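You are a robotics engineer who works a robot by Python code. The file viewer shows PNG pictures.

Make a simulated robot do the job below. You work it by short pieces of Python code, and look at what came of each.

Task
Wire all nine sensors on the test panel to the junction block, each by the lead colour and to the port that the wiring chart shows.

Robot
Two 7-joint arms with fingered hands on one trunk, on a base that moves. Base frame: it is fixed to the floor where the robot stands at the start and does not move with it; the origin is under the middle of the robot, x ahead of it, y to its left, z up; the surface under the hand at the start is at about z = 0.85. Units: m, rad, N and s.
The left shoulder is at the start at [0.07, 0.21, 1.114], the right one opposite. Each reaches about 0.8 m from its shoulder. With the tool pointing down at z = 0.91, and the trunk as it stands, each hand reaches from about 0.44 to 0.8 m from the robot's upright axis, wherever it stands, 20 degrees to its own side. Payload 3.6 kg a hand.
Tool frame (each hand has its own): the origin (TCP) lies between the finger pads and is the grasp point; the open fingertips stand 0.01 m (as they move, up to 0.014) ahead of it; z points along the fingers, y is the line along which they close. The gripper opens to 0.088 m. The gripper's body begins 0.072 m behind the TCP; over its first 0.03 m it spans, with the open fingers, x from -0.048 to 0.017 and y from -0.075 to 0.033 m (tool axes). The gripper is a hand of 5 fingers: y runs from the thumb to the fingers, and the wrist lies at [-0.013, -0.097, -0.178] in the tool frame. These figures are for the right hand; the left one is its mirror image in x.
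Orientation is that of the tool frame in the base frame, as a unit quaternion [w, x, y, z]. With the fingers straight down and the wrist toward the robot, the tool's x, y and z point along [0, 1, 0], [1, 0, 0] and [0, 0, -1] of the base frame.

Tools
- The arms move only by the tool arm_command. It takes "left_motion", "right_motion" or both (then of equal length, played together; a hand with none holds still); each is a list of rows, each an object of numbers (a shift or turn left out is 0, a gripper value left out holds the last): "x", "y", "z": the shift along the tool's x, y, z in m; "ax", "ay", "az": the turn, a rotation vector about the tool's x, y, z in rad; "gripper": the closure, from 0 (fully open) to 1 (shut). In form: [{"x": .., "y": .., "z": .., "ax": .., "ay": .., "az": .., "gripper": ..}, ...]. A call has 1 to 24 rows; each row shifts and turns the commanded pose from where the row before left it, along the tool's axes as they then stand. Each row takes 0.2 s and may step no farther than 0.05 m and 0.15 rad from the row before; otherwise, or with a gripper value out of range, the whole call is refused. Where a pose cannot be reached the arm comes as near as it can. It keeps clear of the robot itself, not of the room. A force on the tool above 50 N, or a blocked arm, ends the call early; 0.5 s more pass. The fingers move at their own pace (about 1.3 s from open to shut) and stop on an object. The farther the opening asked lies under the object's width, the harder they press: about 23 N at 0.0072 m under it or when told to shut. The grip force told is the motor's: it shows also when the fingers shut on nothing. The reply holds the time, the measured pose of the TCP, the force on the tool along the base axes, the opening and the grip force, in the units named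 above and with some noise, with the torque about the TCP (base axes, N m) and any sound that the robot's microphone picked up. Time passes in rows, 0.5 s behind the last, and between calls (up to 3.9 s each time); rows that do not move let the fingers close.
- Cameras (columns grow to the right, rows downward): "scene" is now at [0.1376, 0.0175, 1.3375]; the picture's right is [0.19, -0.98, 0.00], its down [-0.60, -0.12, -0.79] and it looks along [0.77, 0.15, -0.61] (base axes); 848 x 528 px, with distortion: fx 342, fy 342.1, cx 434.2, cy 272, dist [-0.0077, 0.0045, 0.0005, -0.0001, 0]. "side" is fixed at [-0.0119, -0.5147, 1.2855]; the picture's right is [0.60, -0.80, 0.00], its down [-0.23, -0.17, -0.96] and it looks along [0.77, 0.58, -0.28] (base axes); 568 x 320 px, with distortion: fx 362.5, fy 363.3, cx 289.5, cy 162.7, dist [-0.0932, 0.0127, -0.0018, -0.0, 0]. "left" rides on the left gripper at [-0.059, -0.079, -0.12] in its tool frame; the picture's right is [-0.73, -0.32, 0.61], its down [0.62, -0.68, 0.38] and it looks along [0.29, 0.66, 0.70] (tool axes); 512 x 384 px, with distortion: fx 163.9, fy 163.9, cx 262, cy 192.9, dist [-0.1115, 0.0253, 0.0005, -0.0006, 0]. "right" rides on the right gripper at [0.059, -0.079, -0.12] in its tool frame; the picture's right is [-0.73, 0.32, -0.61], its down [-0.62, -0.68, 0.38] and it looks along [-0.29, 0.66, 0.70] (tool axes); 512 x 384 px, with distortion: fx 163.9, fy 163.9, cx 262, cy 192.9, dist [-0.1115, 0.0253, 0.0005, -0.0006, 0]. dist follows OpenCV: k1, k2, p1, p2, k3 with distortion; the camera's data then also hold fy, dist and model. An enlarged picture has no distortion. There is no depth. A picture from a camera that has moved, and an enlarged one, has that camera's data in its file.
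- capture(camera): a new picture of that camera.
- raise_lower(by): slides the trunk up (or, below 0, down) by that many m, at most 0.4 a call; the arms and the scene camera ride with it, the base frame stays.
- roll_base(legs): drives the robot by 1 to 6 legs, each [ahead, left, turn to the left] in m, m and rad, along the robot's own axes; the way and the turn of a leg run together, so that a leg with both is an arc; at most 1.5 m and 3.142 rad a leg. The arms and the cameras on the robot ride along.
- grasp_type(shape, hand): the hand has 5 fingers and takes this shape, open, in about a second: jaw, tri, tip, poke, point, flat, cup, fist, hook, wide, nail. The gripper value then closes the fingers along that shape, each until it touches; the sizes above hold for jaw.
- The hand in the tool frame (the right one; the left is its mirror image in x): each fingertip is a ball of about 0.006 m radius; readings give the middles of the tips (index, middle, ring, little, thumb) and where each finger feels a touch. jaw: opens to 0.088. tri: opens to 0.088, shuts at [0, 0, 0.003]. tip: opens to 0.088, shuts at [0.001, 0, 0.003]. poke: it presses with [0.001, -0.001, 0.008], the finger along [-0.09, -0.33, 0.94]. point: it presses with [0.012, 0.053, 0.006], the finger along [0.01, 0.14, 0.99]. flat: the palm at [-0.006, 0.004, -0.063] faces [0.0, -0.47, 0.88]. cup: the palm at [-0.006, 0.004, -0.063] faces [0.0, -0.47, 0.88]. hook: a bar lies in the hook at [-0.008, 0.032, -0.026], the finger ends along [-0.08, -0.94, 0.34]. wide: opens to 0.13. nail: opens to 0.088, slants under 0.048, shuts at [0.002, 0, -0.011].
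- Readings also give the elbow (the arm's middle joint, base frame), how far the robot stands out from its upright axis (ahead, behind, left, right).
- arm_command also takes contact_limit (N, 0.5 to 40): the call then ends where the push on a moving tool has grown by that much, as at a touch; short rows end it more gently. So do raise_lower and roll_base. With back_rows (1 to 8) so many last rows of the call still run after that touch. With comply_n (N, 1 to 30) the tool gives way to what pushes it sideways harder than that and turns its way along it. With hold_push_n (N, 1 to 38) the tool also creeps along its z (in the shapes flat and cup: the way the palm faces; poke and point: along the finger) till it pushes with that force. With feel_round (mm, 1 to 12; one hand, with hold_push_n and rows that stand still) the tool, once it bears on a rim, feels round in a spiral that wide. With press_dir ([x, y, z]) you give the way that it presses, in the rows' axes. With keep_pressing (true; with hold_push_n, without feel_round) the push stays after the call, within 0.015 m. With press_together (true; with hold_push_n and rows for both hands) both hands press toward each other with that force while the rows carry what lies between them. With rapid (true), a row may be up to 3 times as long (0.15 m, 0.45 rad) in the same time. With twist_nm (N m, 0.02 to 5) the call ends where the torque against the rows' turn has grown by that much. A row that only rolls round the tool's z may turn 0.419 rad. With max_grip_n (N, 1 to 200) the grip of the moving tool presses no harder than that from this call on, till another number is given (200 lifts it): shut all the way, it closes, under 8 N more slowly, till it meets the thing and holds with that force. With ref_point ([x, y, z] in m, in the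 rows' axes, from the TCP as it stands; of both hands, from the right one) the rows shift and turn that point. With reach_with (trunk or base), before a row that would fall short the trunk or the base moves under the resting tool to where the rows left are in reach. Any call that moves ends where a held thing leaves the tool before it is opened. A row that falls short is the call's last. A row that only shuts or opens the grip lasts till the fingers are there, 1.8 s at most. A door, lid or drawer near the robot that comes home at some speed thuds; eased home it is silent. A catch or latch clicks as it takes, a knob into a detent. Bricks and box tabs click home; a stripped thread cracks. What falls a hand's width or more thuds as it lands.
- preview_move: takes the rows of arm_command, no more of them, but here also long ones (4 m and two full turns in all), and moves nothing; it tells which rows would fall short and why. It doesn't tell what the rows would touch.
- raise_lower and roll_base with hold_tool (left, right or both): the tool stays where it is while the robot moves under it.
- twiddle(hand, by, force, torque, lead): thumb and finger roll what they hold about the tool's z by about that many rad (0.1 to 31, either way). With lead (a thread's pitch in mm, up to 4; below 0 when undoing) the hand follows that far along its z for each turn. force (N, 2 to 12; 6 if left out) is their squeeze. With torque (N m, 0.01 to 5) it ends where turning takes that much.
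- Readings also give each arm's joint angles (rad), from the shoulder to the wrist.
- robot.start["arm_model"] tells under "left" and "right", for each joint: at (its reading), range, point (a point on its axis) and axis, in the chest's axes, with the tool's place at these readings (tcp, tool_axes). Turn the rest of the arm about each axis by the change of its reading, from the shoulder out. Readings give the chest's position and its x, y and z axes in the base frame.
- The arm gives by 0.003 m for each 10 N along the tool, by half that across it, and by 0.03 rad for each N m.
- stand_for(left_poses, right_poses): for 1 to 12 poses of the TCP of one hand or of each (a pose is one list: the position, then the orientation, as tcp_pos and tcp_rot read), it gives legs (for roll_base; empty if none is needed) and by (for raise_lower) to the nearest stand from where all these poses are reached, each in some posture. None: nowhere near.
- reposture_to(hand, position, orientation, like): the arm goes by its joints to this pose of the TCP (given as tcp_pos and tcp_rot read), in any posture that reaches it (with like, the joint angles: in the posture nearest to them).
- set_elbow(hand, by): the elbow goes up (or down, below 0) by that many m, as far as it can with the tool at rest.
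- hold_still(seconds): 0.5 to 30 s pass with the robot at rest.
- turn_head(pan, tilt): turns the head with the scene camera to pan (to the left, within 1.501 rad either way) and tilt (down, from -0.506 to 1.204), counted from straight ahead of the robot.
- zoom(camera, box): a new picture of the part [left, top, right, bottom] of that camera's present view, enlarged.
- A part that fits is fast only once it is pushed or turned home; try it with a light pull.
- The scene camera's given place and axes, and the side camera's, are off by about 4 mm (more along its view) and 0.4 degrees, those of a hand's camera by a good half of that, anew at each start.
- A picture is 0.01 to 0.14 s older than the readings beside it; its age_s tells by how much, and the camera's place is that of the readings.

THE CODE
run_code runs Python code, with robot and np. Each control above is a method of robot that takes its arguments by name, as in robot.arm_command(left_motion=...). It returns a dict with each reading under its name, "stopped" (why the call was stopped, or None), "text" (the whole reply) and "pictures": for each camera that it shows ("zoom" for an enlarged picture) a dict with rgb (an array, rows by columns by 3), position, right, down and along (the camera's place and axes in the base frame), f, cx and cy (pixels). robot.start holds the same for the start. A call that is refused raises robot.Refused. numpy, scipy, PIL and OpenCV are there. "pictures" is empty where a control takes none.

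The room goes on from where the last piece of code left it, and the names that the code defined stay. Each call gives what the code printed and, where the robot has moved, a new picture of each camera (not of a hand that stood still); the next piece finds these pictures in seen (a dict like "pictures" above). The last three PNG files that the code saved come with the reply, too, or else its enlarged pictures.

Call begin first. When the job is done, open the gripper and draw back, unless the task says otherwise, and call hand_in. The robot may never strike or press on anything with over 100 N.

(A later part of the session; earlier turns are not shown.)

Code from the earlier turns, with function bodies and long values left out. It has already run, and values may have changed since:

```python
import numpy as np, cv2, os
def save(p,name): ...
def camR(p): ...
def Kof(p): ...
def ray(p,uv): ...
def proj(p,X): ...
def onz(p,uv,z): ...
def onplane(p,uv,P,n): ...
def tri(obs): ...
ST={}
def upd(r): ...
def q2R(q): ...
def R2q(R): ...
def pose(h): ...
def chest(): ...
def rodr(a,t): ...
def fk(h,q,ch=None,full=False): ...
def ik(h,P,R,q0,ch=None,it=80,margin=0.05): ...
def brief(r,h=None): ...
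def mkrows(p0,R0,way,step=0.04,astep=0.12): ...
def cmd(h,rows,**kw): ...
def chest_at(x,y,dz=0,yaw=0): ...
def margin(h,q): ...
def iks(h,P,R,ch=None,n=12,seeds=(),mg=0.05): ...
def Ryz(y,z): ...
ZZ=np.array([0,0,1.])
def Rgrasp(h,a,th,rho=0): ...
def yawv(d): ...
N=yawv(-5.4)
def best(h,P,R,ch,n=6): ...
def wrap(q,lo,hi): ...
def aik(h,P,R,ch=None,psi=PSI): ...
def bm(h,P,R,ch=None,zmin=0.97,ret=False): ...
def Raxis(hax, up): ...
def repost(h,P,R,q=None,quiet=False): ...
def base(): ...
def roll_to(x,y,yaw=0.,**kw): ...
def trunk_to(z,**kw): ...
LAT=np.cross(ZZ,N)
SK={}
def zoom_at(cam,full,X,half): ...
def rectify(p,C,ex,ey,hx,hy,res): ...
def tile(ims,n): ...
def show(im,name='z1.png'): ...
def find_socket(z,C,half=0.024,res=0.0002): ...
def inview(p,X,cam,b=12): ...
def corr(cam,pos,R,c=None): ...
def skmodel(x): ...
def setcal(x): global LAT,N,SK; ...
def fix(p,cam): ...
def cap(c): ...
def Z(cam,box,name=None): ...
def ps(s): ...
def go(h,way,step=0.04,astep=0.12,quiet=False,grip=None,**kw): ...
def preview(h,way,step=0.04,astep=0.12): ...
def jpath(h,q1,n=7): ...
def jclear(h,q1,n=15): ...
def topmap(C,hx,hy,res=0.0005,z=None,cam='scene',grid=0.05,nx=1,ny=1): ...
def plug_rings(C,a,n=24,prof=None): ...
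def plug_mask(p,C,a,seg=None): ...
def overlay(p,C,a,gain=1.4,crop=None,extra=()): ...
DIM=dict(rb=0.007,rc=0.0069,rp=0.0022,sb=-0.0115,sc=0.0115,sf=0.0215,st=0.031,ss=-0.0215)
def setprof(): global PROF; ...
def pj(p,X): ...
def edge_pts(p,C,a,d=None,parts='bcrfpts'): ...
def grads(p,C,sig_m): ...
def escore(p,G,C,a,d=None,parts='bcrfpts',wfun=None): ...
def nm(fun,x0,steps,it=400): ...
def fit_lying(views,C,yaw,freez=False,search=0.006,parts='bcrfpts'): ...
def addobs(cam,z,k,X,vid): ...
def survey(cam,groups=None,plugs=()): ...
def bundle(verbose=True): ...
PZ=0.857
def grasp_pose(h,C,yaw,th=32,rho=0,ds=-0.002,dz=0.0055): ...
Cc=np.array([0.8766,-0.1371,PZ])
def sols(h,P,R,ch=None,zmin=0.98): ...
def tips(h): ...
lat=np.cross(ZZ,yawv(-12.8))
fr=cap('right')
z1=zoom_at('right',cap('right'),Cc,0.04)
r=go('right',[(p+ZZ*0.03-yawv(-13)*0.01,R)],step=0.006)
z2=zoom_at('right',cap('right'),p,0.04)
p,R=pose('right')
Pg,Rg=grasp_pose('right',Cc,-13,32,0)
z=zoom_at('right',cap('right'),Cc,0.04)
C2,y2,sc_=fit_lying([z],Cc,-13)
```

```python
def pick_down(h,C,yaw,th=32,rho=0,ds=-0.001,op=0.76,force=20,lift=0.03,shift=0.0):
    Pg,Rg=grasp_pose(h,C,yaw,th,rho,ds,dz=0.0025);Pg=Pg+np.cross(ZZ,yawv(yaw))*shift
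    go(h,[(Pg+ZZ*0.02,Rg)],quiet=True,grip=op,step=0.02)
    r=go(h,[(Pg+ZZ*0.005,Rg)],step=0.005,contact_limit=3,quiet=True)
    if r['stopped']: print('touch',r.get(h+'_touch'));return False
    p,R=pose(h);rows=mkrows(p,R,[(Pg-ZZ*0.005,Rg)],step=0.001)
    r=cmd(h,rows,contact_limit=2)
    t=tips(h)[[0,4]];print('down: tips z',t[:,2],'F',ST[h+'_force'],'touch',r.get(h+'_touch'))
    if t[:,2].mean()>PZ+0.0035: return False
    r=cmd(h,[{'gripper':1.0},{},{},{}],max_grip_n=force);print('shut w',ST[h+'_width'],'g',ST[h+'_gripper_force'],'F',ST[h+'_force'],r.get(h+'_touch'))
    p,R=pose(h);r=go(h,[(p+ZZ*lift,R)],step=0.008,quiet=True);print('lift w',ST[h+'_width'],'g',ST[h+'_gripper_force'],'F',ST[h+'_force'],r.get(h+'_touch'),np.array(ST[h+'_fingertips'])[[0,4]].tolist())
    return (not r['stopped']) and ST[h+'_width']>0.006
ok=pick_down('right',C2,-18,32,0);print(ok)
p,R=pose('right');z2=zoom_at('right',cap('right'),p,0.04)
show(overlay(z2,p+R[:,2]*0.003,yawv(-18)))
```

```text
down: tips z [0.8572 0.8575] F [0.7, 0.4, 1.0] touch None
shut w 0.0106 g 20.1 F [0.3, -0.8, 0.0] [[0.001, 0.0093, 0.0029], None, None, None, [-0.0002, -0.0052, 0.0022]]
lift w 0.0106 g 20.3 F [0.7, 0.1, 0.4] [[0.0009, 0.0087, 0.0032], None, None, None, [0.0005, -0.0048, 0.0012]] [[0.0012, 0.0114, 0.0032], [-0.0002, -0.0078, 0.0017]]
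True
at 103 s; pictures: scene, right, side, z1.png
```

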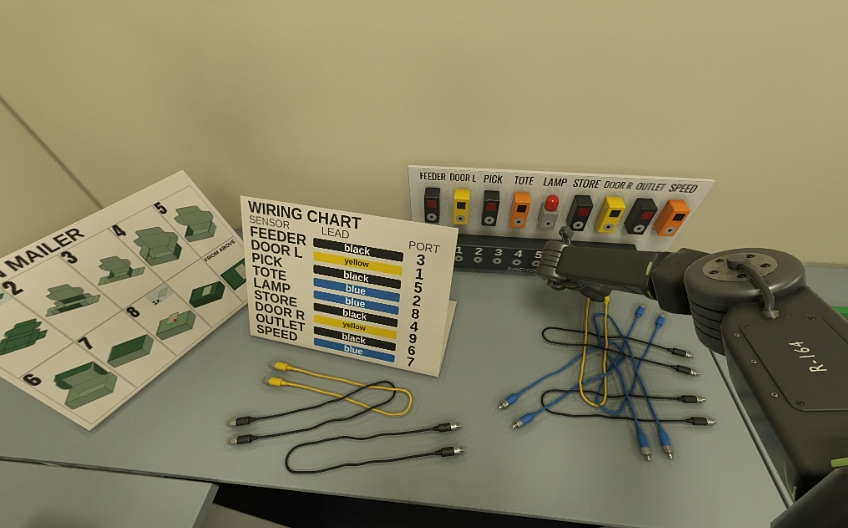

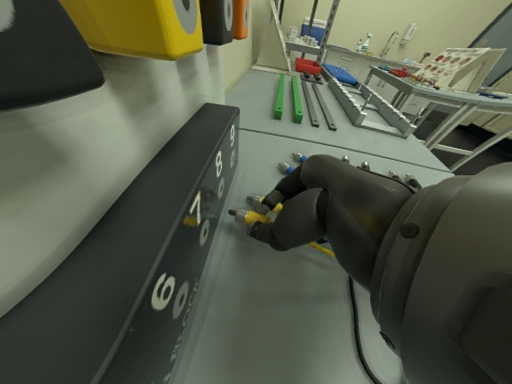

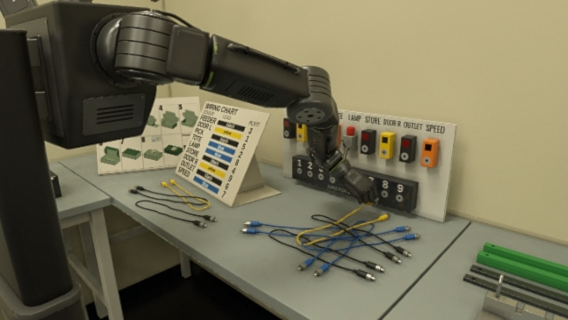

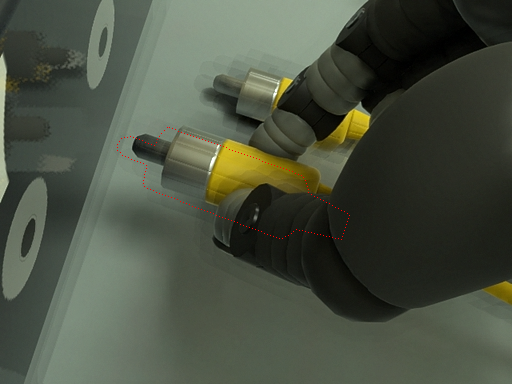

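```python
p,R=pose('right');R1=Rgrasp('right',N,32,70)
way=[(np.array([0.85,-0.12,0.95]),R),(np.array([0.85,-0.04,0.96]),R1),(SK['3']-N*0.06+ZZ*0.02,R1)]
pv=preview('right',way);print(pv)
if 'fall short' not in pv:
    r=go('right',way,step=0.025,astep=0.1)
    upd(robot.hold_still(seconds=0.5));p,R=pose('right');print(ST.get('right_touch'))
    Ch=p+R@np.array([0,0.002,0.003])
    vs=[zoom_at(c,cap(c),Ch+N*0.01,0.04) for c in('right','scene')]
    show(tile([overlay(z,Ch,N,crop=0.04) for z in vs],2))
for b in((0.25,0.12,0.1),(0.25,0.12,0.15),(0.25,0.17,0.12)): print(b,ps(sols('right',SK['1']-0.02*N,R1,chest_at(*b))))
```

```text
every row is in reach
right fingertips at the last pose, as now bent (base frame): [[0.879, 0.077, 0.915], [0.841, 0.047, 0.941], [0.827, 0.051, 0.943], [0.816, 0.054, 0.943], [0.878, 0.083, 0.933]]
t=108.3 stopped=None
 right pos [0.8782 0.0781 0.9258] F [0.9, -0.1, 0.3] T [-0.03, -0.03, 0.02] w 0.0105 g 20.0 q [ 1.32  0.68 -1.94  1.38 -1.8   0.38 -0.14] elb [ 0.57 -0.16  1.22]
 EX: right joints allow a turn about the tool's z of: [0.0, 0.0]
  err 0.0016 m 0.004 rad
[[0.001, 0.0087, 0.0034], None, None, None, [0.0014, -0.0048, 0.0023]]
(0.25, 0.12, 0.1) [ 0.8 -0.  -0.6  1.   0.5 -1.1  2.7] m0.31 psi25 | [ 1.3  0.2 -1.6  1.  -2.   0.7 -0. ] m0.60 psi85
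(0.25, 0.12, 0.15) [ 0.8 -0.  -0.7  0.9  0.6 -0.9  2.6] m0.36 psi29 | [ 1.1  0.1 -1.5  0.9 -2.   0.6 -0.2] m0.54 psi80
(0.25, 0.17, 0.12) [ 0.8  0.1 -0.7  1.1  0.7 -1.   2.7] m0.35 psi35 | [ 1.2  0.3 -1.6  1.1 -1.9  0.7 -0.1] m0.72 psi85
at 110 s; pictures: scene, right, side, z1.png
```

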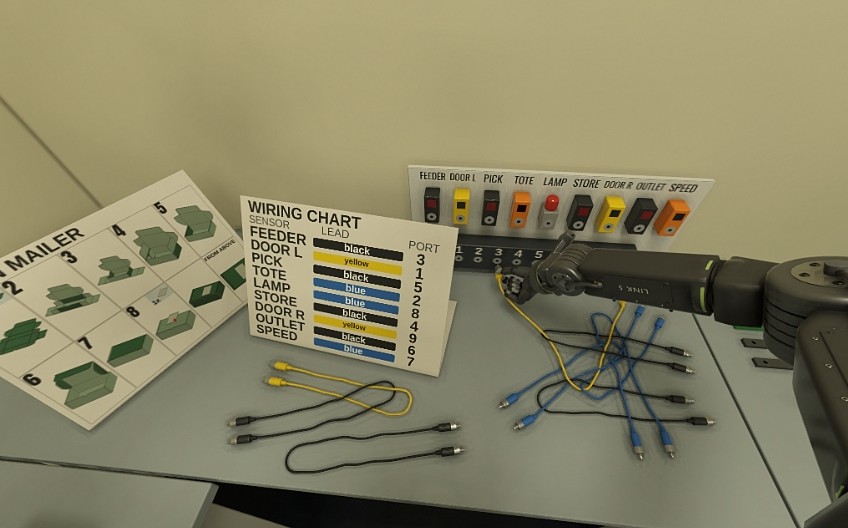

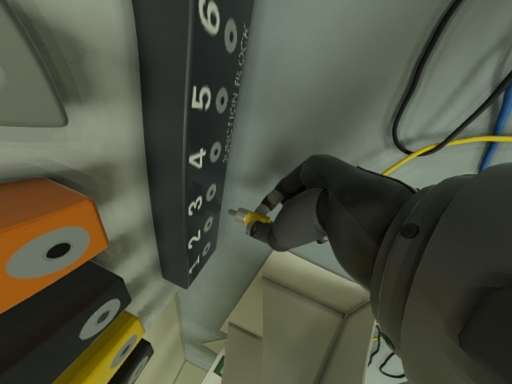

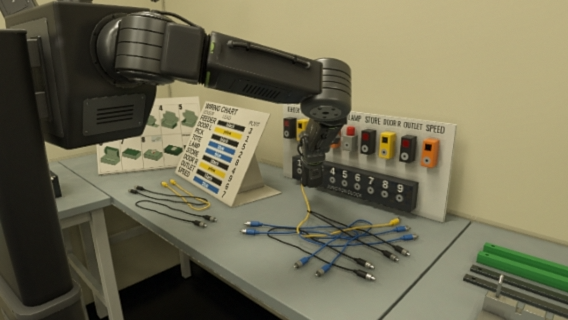

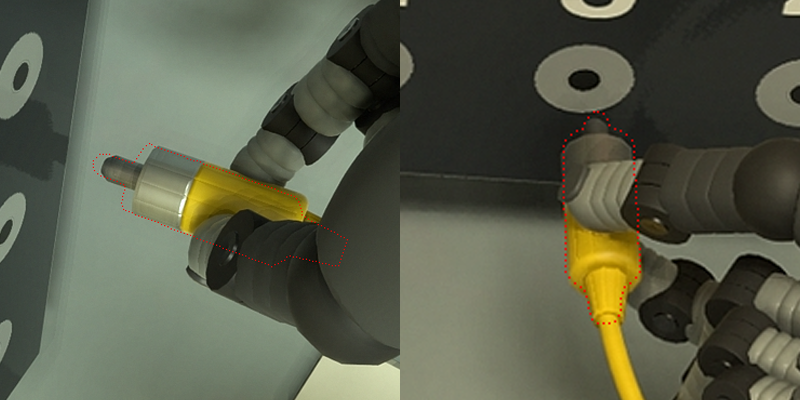

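```python
def unit(v): v=np.array(v,float);return v/np.linalg.norm(v)
HELD={}
def held_nominal(h,th=32,rev=False):
    sg=(1 if h=='right' else -1)*(-1 if rev else 1);t=np.radians(th)
    ft=np.array(ST[h+'_fingertips']);c=(ft[0]+ft[4])/2
    a=np.array([sg*np.cos(t),0,np.sin(t)]);HELD[h]=(c-0.001*a,a)
def fit_held(h,cams=('scene',),search=True,name='z1.png',sock=None):
    upd(robot.hold_still(seconds=0.5));p,R=pose(h);c0,a0=HELD[h]
    ft=np.array(ST[h+'_fingertips']);mid=(ft[0]+ft[4])/2;ln=unit(ft[0]-ft[4])
    Cw=p+R@c0;aw=R@a0
    pts=[Cw+aw*0.01]+([SK[sock]] if sock else [])
    vs=[zoom_at(c,cap(c),pts,0.03) for c in(h,)+tuple(cams)]
    e1=unit(np.cross([0,1,0],a0));e2=np.cross(a0,e1)
    def mk(x):
        a=unit(a0+e1*x[3]+e2*x[4]);return c0+a0*x[0]+e1*x[1]+e2*x[2],a
    def obj(sig):
        Gs=[grads(v,Cw,sig) for v in vs]
        def f(x):
            c,a=mk(x);s=sum(escore(v,G,p+R@c,R@a,None,'crfpt' if i==0 else 'bcrfpts') for i,(v,G) in enumerate(zip(vs,Gs)))
            d=c-mid;d=d-a*(d@a)
            return -s+0.5*((d@ln)/0.0012)**2+0.5*((d@np.cross(a,ln))/0.002)**2+0.5*((a@ln)/0.09)**2
        return f
    f1=obj(0.0007);f2=obj(0.00025)
    starts=[np.zeros(5)]
    if search:
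        cand=sorted(((f1(x),tuple(x)) for x in([ds,0,0,t1,t2] for ds in np.arange(-0.007,0.0071,0.001) for t1 in np.arange(-0.4,0.41,0.05) for t2 in(-0.1,-0.05,0,0.05,0.1))))
        starts+=[np.array(c[1]) for c in cand[:4]]
    best=None
    for x in starts:
        x,_=nm(f1,x,[0.001,0.001,0.001,0.04,0.04]);x,v=nm(f2,x,[0.0004]*3+[0.015]*2,600)
        if best is None or v<best[1]: best=(x,v)
    c,a=mk(best[0]);HELD[h]=(c,a);Cw=p+R@c;aw=R@a
    sc_=[round(escore(v,grads(v,Cw,0.00025),Cw,aw),1) for v in vs]
    print('held c',c,'tilt %.1f side %.1f'%(np.degrees(np.arctan2(a[2],abs(a[0]))),np.degrees(np.arcsin(a[1]))),'scores',sc_,'tip',Cw+aw*DIM['st'])
    ex=[];Xs=[]
    if sock:
        for v in vs:
            X,s,_=find_socket(v,SK[sock],0.012)
            if X is not None: print('  socket in',v['cam'],'off lat %.4f z %.4f score %.2f'%((X-SK[sock])@LAT,(X-SK[sock])[2],s))
            Xs.append((X,s))
        d=Cw+aw*DIM['st']-SK[sock];print('  tip-socket along %.4f lat %.4f z %.4f; axis lat %.1f up %.1f deg'%(d@N,d@LAT,d[2],np.degrees(aw@LAT),np.degrees(aw[2])))
        ex=[SK[sock]]
    if name: show(tile([overlay(v,Cw,aw,crop=0.04,extra=ex) for v in vs],len(vs)),name)
    return Xs
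def plug_target(h,tip,axis,rho):
    """tool pose that puts the held plug's tip at tip, along axis, with the hand rolled by rho"""
    c,a=HELD[h];sg=1 if h=='right' else -1
    th=np.degrees(np.arctan2(a[2],a[0]*sg));R0=Rgrasp(h,axis,th,rho)
    aw=R0@a;v=np.cross(aw,axis);R=(rodr(v,np.arcsin(np.linalg.norm(v))) if np.linalg.norm(v)>1e-6 else np.eye(3))@R0
    return np.array(tip)-R@(c+a*DIM['st']),R
trunk_to(1.25,hold_tool='right');roll_to(0.25,0.12,hold_tool='right')
held_nominal('right');fit_held('right',sock='3');brief(r,'right')
```

```text
chest [0.2529, 0.2206, 1.2503] None
base [0.2526 0.1238 0.003 ] chest [0.255, 0.1253, 1.2498] None
held c [-0.0019  0.0016  0.0022] tilt 34.3 side -2.2 scores [37.3, 17.7] tip [0.9089 0.079  0.9237]
  socket in right off lat 0.0003 z -0.0009 score 0.98
  socket in scene off lat 0.0000 z 0.0000 score 0.98
  tip-socket along -0.0288 lat 0.0027 z 0.0187; axis lat 2.9 up 1.1 deg
t=108.3 stopped=None
 right pos [0.8782 0.0782 0.9256] F [0.3, -0.8, 0.1] T [0.03, -0.03, -0.04] w 0.0087 g 20.0 q [ 1.38  0.54 -1.88  1.48 -2.05  0.56  0.22] elb [ 0.59 -0.22  1.19]
 EX: right joints allow a turn about the tool's z of: [0.0, 0.0]
at 115 s; pictures: scene, left, side, z1.png
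```

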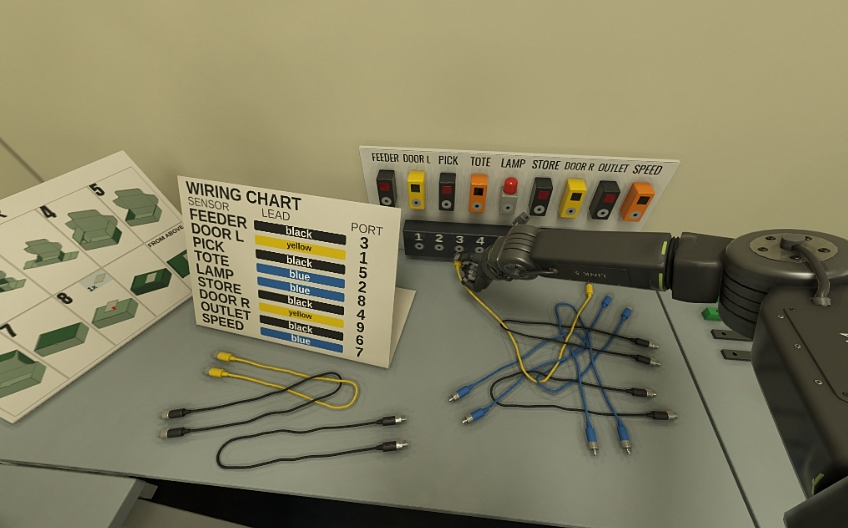

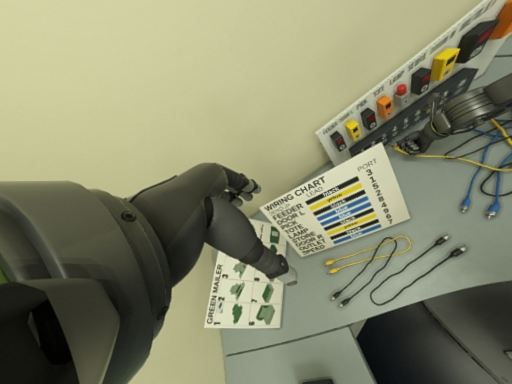

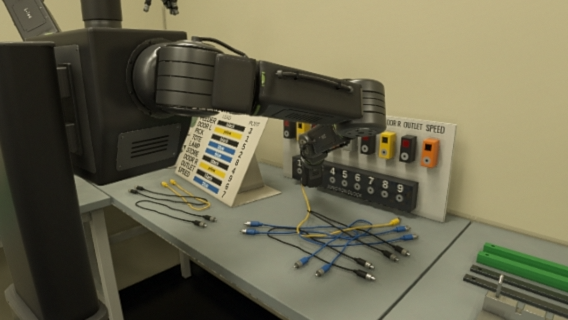

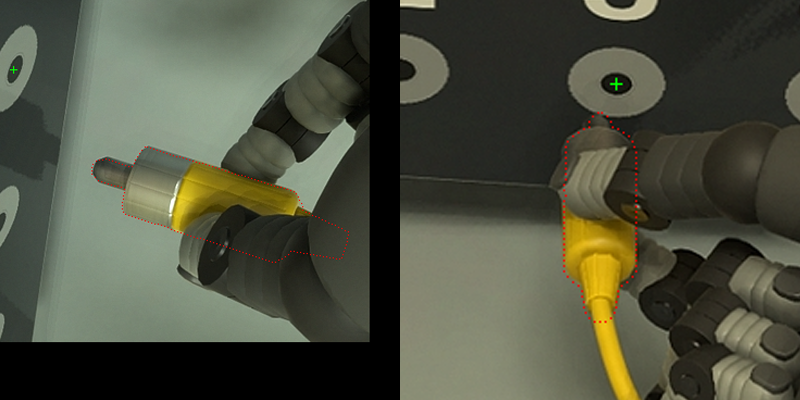

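```python
print(ST['right_fingertips'],ST.get('right_touch'))
P,R=plug_target('right',SK['1']-N*0.02+ZZ*0.008,N,65);P2,R2=plug_target('right',SK['1']-N*0.006,N,65)
r=go('right',[(P,R),(P2,R2)],step=0.012,contact_limit=5)
fit_held('right',sock='1');print(ST['right_width'],ST['right_fingertips'],ST.get('right_touch'))
```

```text
[[0.0003, 0.0107, 0.0029], [-0.0065, -0.0022, -0.0487], [-0.0206, -0.0043, -0.055], [-0.0313, -0.0045, -0.0584], [0.0007, -0.0084, 0.0024]] [[-0.0003, 0.0078, 0.0026], None, None, None, [0.001, -0.0056, 0.0022]]
t=120.4 stopped=None
 right pos [0.9101 0.1664 0.9079] F [-0.2, 0.4, 0.0] T [-0.03, -0.03, 0.01] w 0.0087 g 20.5 q [ 1.33  0.19 -1.83  1.12 -2.02  0.69  0.23] elb [ 0.62 -0.12  1.17]
 EX: right joints allow a turn about the tool's z of: [1.396, -1.047]
  err 0.0007 m 0.004 rad
held c [-0.0027  0.002   0.0021] tilt 36.1 side -0.5 scores [32.6, 13.9] tip [0.9401 0.1663 0.9036]
  socket in right off lat 0.0000 z -0.0017 score 0.99
  socket in scene off lat -0.0000 z 0.0001 score 0.97
  tip-socket along -0.0061 lat 0.0006 z -0.0014; axis lat 1.0 up -2.1 deg
0.0087 [[0.0003, 0.0107, 0.0029], [-0.0065, -0.0022, -0.0487], [-0.0206, -0.0043, -0.055], [-0.0313, -0.0045, -0.0584], [0.0007, -0.0084, 0.0024]] [[-0.0004, 0.0089, 0.0027], None, None, None, [0.0008, -0.005, 0.0025]]
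at 121 s; pictures: scene, right, side, z1.png
```

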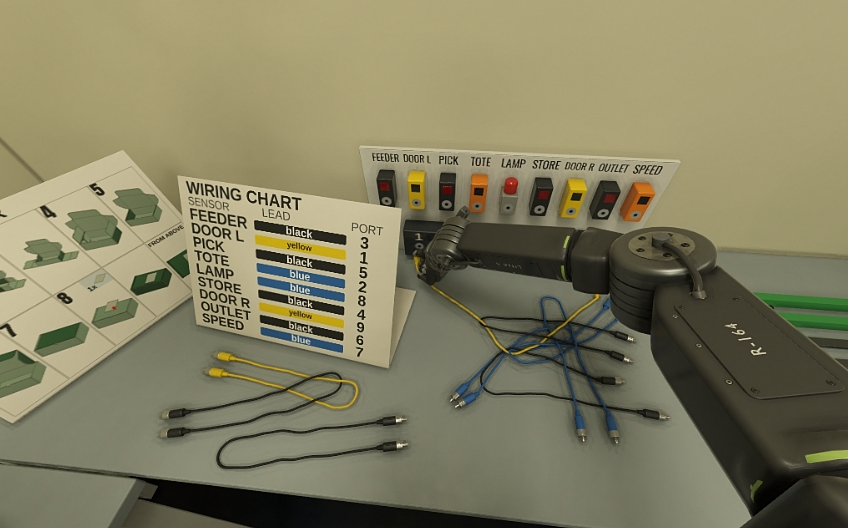

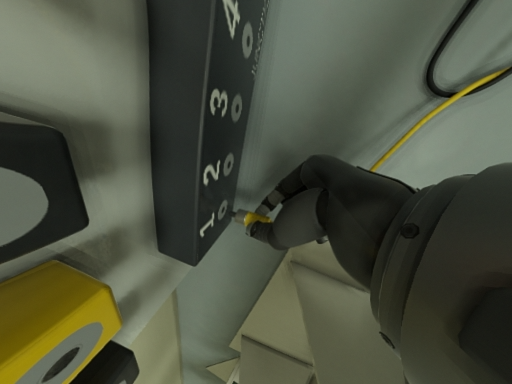

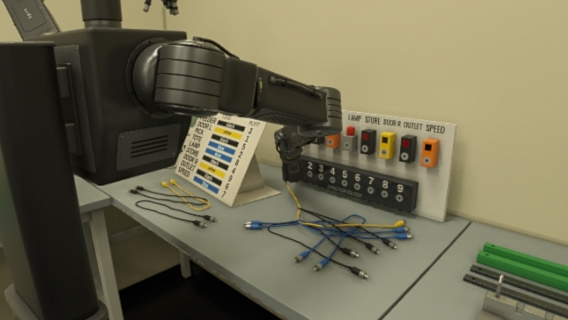

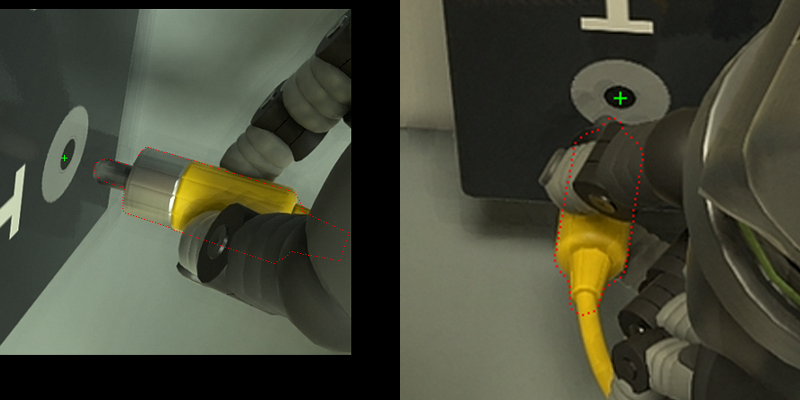

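```python
def tipoff(h,k):
    p,R=pose(h);c,a=HELD[h];d=p+R@(c+a*DIM['st'])-SK[k];return np.array([d@N,d@LAT,d[2]])
def Fn(h,mean=False):
    F=np.array(ST.get(h+'_mean force') if mean else ST[h+'_force']);return np.round([F@N,F@LAT,F[2]],1)
def push(h,k,dist,lim,step=0.001,dl=0,dz=0,**kw):
    p,R=pose(h);way=([(p+LAT*dl+ZZ*dz,R)] if dl or dz else [])+[(p+LAT*dl+ZZ*dz+N*dist,R)]
    rows=mkrows(p,R,way,step);r=cmd(h,rows,contact_limit=lim,**kw)
    ex=[l for l in r['text'].split('\n') if not l.startswith(('time_s','left_','right_','trunk travel','robot x','stands out','chest ','head pan','right joints allow','left joints allow'))]
    print('push: tip',tipoff(h,k),'F',Fn(h),'w',ST[h+'_width'],' | '.join(ex)[:230]);return r
r=push('right','1',0.018,6,dl=-0.0005)
z=zoom_at('right',cap('right'),SK['1'],0.035);p,R=pose('right');c,a=HELD['right'];show(overlay(z,p+R@c,R@a,extra=[SK['1']]))
```

```text
push: tip [ 0.0043 -0.0005 -0.0019] F [-1.4 -1.  -0.4] w 0.0091 stopped in row 17 (right hand): the force on the tool changed by as much as was asked; the commanded pose now lies on the row's line, as far along as the tool got
at 125 s; pictures: scene, right, side, z1.png
```

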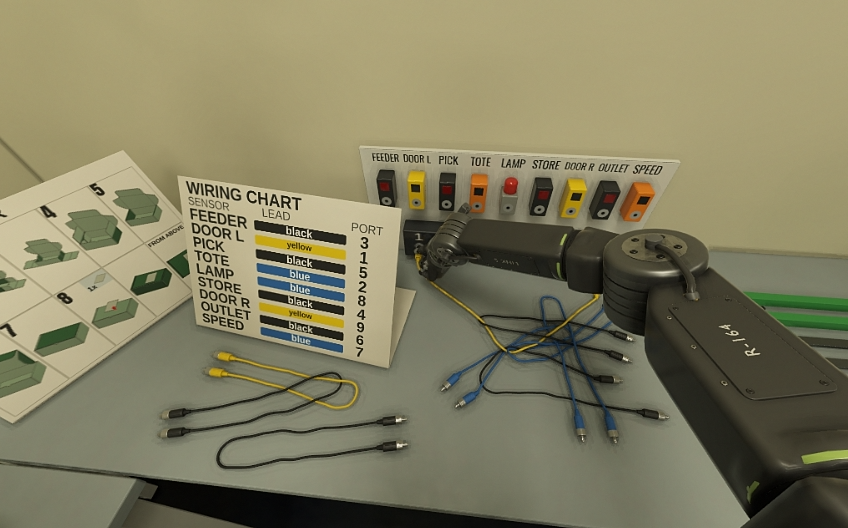

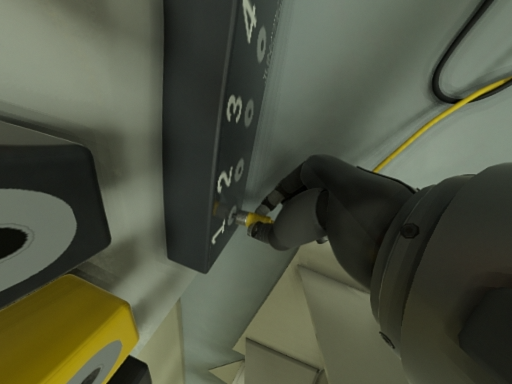

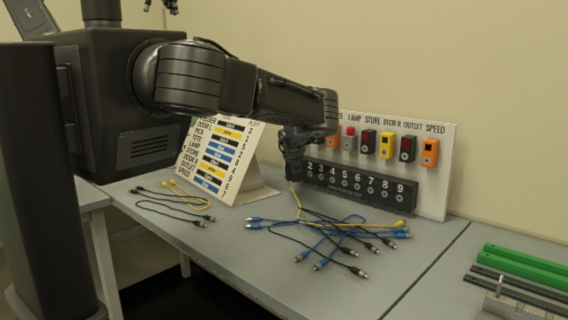

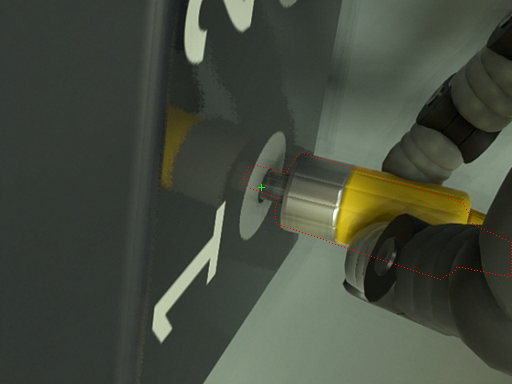

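```python
def look_sock(h,k,name='z1.png',extra=()):
    z=zoom_at(h,cap(h),SK[k]-N*0.012,0.025);p,R=pose(h);c,a=HELD[h];im=overlay(z,p+R@c,R@a,extra=[SK[k]]) 
    if name: show(im,name)
    return im
ims=[]
for i in range(4):
    p,R=pose('right');r=cmd('right',mkrows(p,R,[(p+N*0.0025,R)],0.001)+[{},{},{}])
    print(tipoff('right','1'),Fn('right',True),ST['right_width'],r['stopped'],[l for l in r['text'].split('\n') if 'sound' in l or 'click' in l or 'heard' in l])
    ims.append(look_sock('right','1',None))
    if Fn('right',True)[0]<-16 or r['stopped']: break
show(tile(ims,2))
```

```text
[ 0.0059 -0.0003 -0.0035] [-6.8 -2.  -1.1] 0.0091 None []
[ 0.0061 -0.0002 -0.0035] [-10.   -2.3  -0.3] 0.009 None []
[ 0.0084  0.0008 -0.0032] [-14.1  -2.4   0.4] 0.0089 None []
[ 0.011   0.0013 -0.0028] [-14.8  -1.8   1.7] 0.0089 None ['heard: snap']
at 130 s; pictures: scene, right, side, z1.png
```

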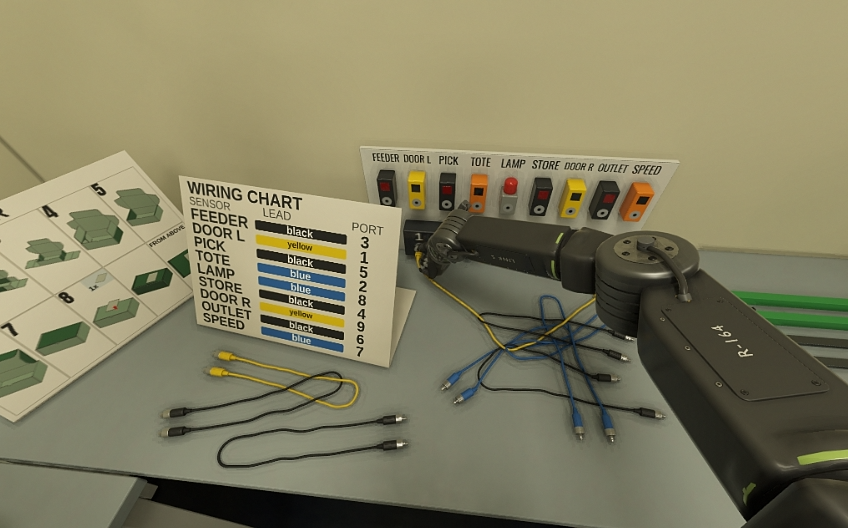

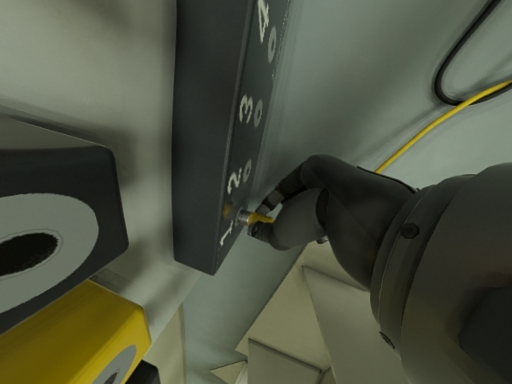

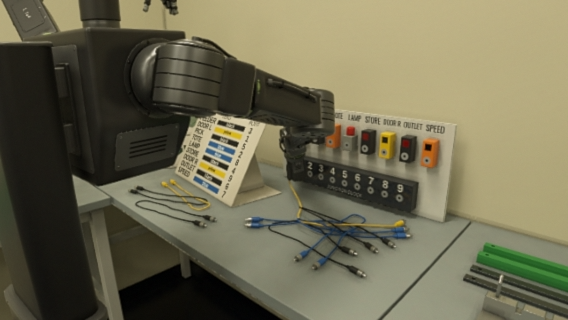

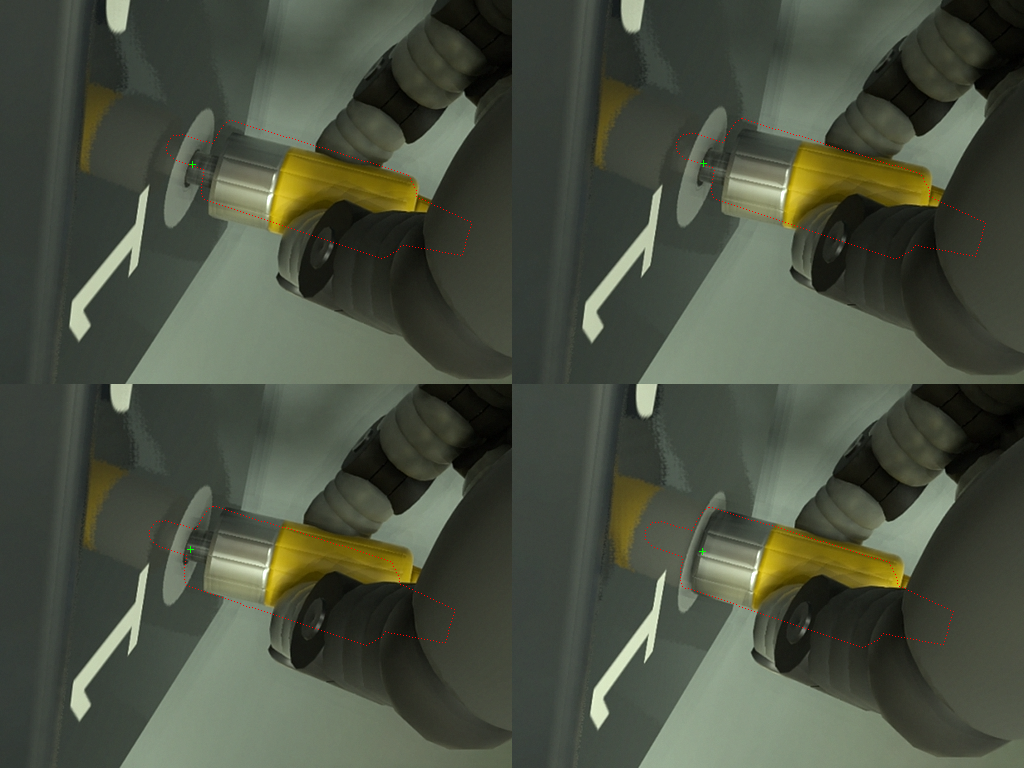

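```python
def heard(r): return [l for l in r['text'].split('\n') if l.startswith('heard')]
def shift(h,d,step=0.001,still=3,**kw):
    p,R=pose(h);return cmd(h,mkrows(p,R,[(p+d,R)],step)+[{}]*still,**kw)
for i in range(5):
    F=Fn('right',True)[0]
    d=-0.003 if F<-9 else -0.0012
    r=shift('right',N*d);print(tipoff('right','1'),Fn('right',True),heard(r))
    if Fn('right',True)[0]>1.8: break
im1=look_sock('right','1',None)
r=shift('right',N*0.0008)
r=cmd('right',[{'gripper':0.72},{},{}]);print(ST['right_width'],Fn('right'),heard(r))
p,R=pose('right');out=unit(-R[:,2]-N*(-R[:,2]@N))
r=go('right',[(p+out*0.03-N*0.005,R),(p+out*0.07-N*0.03+ZZ*0.02,R)],step=0.01,contact_limit=4);print(heard(r))
z=zoom_at('scene',cap('scene'),SK['1']-N*0.02,0.04)
show(tile([im1,overlay(z,SK['1']-N*DIM['sf'],N,crop=0.05)],2))
```

```text
[ 0.0108  0.0012 -0.001 ] [-7.7 -0.5  2.1] []
[ 0.0104  0.0013 -0.0012] [-4.8 -0.3  2.4] []
[ 0.0103  0.0013 -0.0012] [-2.5  0.4  2.5] []
[ 0.0104  0.0012 -0.0013] [-1.5  0.2  2.7] []
[ 0.0087  0.0009 -0.0016] [2.8 0.8 2.4] []
0.0261 [-0.2 -0.6  0.8] []
t=143.1 stopped=None
 right pos [0.8881 0.1056 0.9585] F [0.2, 0.0, 0.7] T [0.01, 0.02, -0.02] w 0.0261 g 0.0 q [ 1.43  0.45 -1.81  1.46 -2.04  0.77  0.28] elb [ 0.61 -0.19  1.2 ]
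 EX: right joints allow a turn about the tool's z of: [4.363, -0.873]
  err 0.0014 m 0.000 rad
[]
at 143 s; pictures: scene, right, side, z1.png
```

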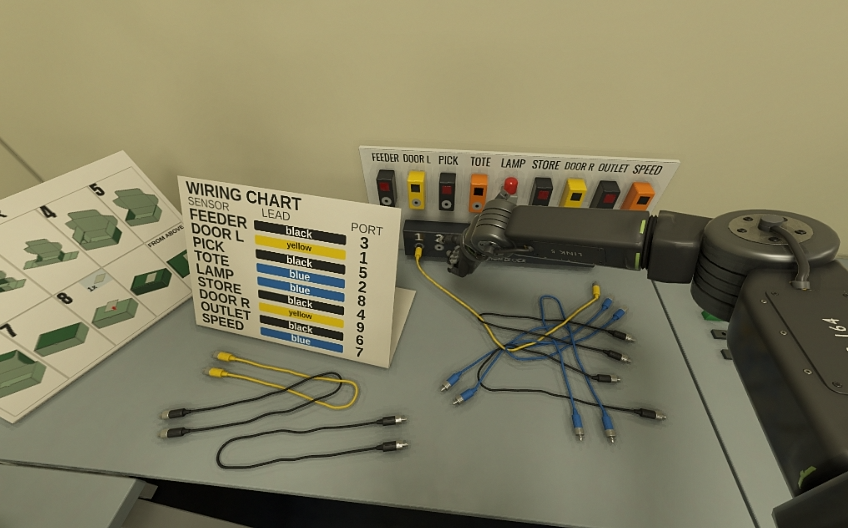

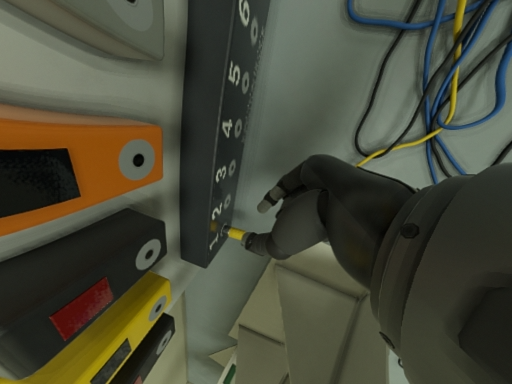

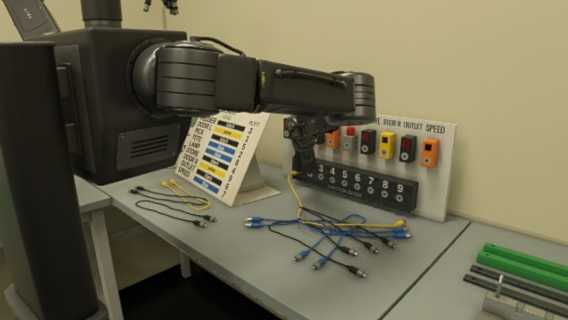

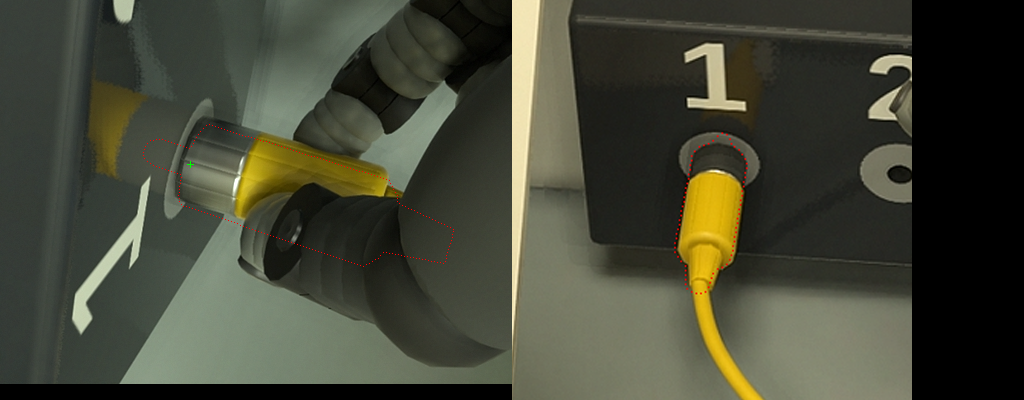

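```python
DONE={'1':'yB'}
def park(P=(0.72,-0.25,1.17),R=None):
    p,R0=pose('right');R=Rgrasp('right',yawv(20),32,70) if R is None else R
    way=[(np.array([min(p[0],0.8),p[1]-0.02,max(p[2],1.03)]),R0),(np.array(P),R)]
    return go('right',way,quiet=True)
park()
upd(robot.hold_still(seconds=0.5))
show(topmap([0.70,-0.06],0.22,0.27,res=0.0004,nx=2,ny=2,z=0.854),'z1.png')
```

```text
at 147 s; pictures: scene, right, side, z1.png
```

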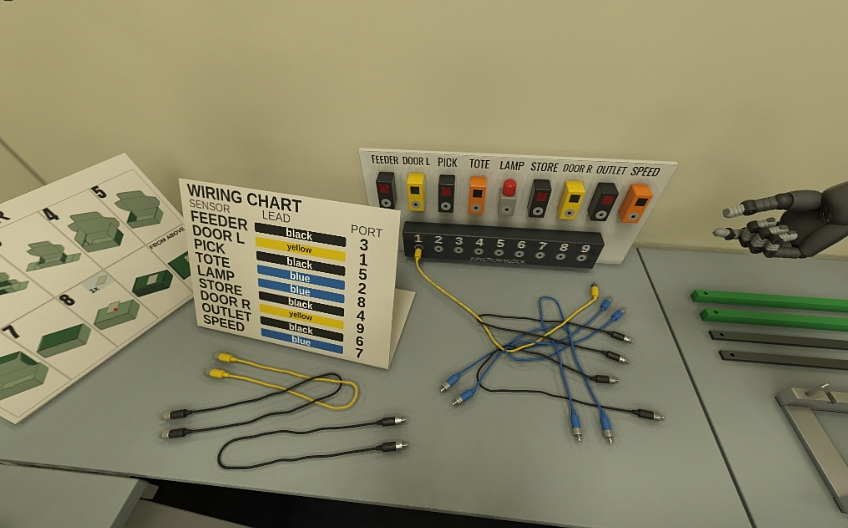

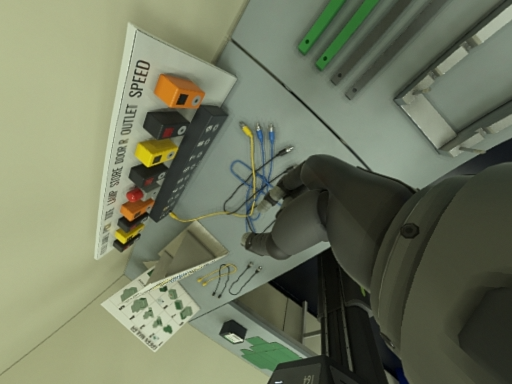

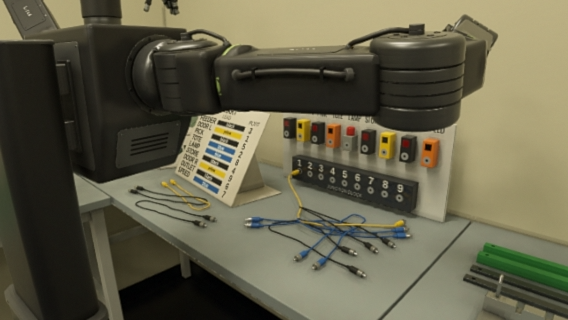

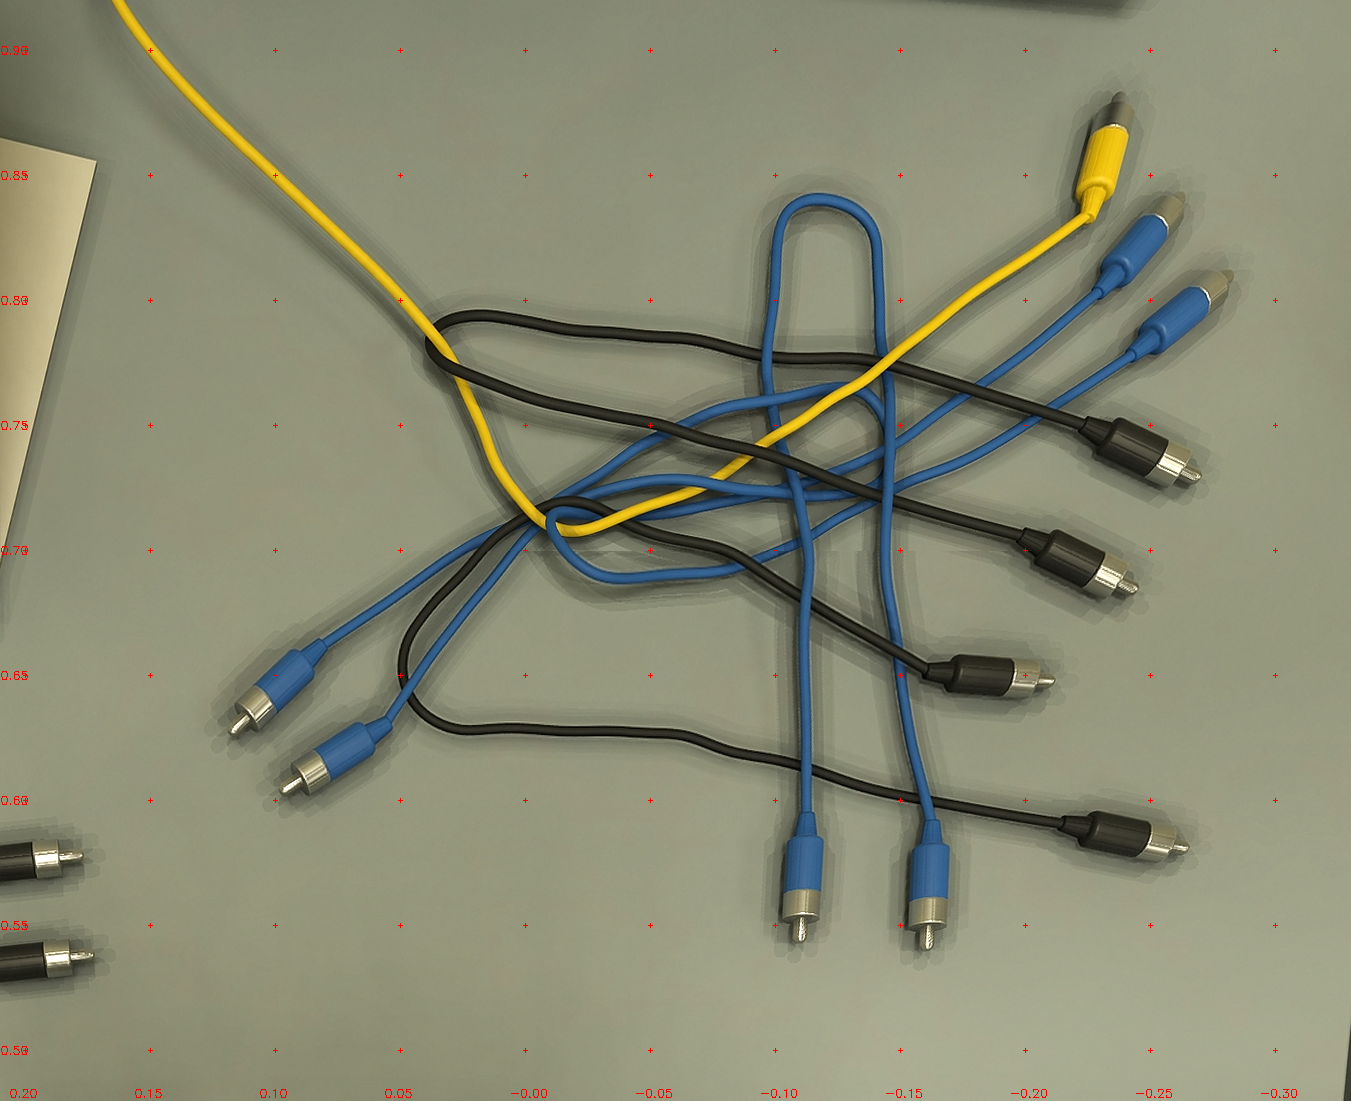

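```python
def locate(C,yaw,cam='scene',search=0.008,name=None):
    C=np.array([C[0],C[1],PZ]);z=zoom_at(cam,cap(cam),C,0.045);C2,y2,s=fit_lying([z],C,yaw,search=search)
    print('plug',cam,C2[:2],'yaw %.1f score %.0f'%(y2,s));im=overlay(z,C2,yawv(y2),crop=0.05)
    if name: show(im,name)
    return C2,y2,s,im
def safe_go(h,way,**kw):
    pv=preview(h,way)
    if 'fall short' in pv: print('PREVIEW:',pv.split('\n')[0][:330]);return None
    return go(h,way,**kw)
Cc,yc,s,im=locate([0.648,0.096],131,name='z1.png')
Pg,Rg=grasp_pose('right',Cc,yc,33)
for dz in(0.1,0.14,0.2):print(dz,ps(sols('right',Pg,Rg,chest_at(0.25,0.12,dz))))
print(ps(sols('right',Pg,Rg,chest_at(0.2,0.15,0.14))))
print(ST['right_joint angles'])
print(preview('right',[(Pg+ZZ*0.15,Rg),(Pg,Rg)]))
```

```text
plug scene [0.6468 0.0961] yaw 133.5 score 36
0.1 [ 0.7  0.8 -1.2  1.9  1.3 -0.8  0.3] m0.62 psi70 | [ 1.5  0.7 -2.1  1.9 -1.6  0.2 -2.7] m0.28 psi110
0.14 [ 0.6  0.7 -1.2  1.8  1.3 -0.7  0.2] m0.72 psi70 | [ 1.5  0.6 -2.3  1.8  0.1  0.   2. ] m0.25 psi119
0.2 [ 0.7  0.7 -1.5  1.6  1.5 -0.5  0. ] m0.90 psi80 | [ 1.3  0.6 -2.2  1.6 -0.2  0.1  2.1] m0.36 psi115
[ 1.   0.8 -1.6  1.6  1.8 -0.5 -0.1] m0.90 psi90 | [ 1.4  0.7 -2.2  1.6 -0.5  0.3  2.5] m0.41 psi115
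[1.686, 1.524, -1.518, 1.649, -1.007, 1.384, -1.321]
every row is in reach
right fingertips at the last pose, as now bent (base frame): [[0.659, 0.11, 0.861], [0.664, 0.074, 0.893], [0.673, 0.061, 0.891], [0.68, 0.052, 0.89], [0.633, 0.084, 0.862]]
at 147 s; pictures: scene, side, z1.png
```

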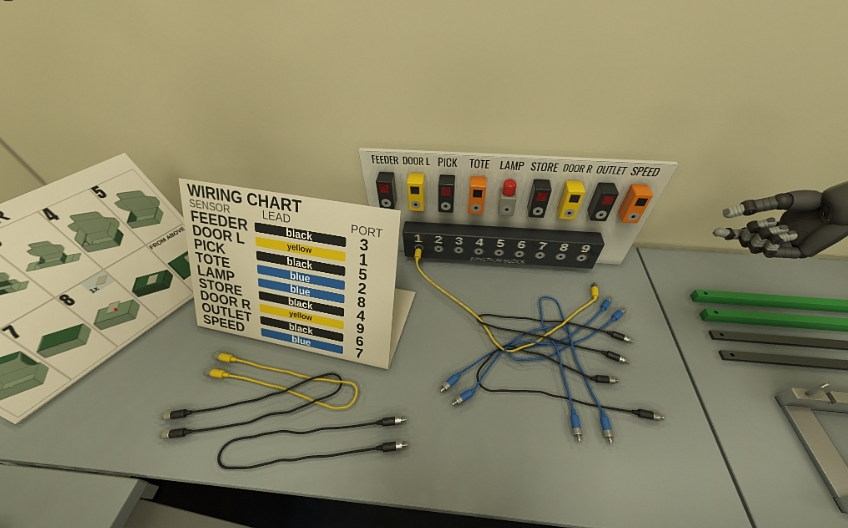

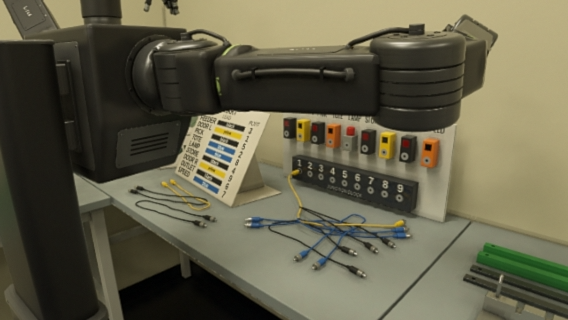

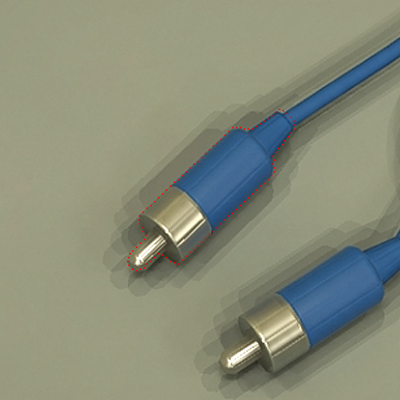

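```python
r=safe_go('right',[(Pg+ZZ*0.15,Rg),(Pg+ZZ*0.04,Rg)],grip=0.75)
ok=pick_down('right',Cc,yc,33,0,op=0.75,lift=0.05);print(ok)
if ok:
    held_nominal('right',33)
    Rm=Rgrasp('right',yawv(65),33,35)
    P2,R2=plug_target('right',SK['2']-N*0.03+ZZ*0.02,N,65)
    way=[(np.array([0.73,0.06,0.96]),Rm),(np.array([0.82,0.07,0.96]),R2),(P2,R2)]
    print(preview('right',way))
```

```text
t=151.8 stopped=None
 right pos [0.6479 0.0954 0.9034] F [-0.6, 0.7, -0.1] T [0.03, -0.01, -0.02] w 0.0188 g 0.0 q [ 1.21  0.83 -1.8   1.95 -1.7   0.4  -2.71] elb [ 0.54 -0.29  1.16]
 EX: right joints allow a turn about the tool's z of: [0.0, 0.0]
  err 0.0012 m 0.001 rad
down: tips z [0.8569 0.8587] F [0.8, 0.9, 0.5] touch None
shut w 0.0082 g 20.0 F [-0.3, 0.8, -0.1] [[0.0012, 0.0047, 0.0027], None, None, None, [0.0003, -0.009, 0.0022]]
lift w 0.0082 g 20.3 F [0.3, -0.2, 0.5] [[0.001, 0.0051, 0.0032], None, None, None, [0.0, -0.0082, 0.0022]] [[0.0009, 0.0077, 0.0032], [0.0004, -0.0127, 0.002]]
True
every row is in reach
right fingertips at the last pose, as now bent (base frame): [[0.882, 0.121, 0.914], [0.844, 0.093, 0.94], [0.83, 0.099, 0.941], [0.821, 0.102, 0.941], [0.882, 0.129, 0.932]]
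at 160 s; pictures: scene, right, side
```

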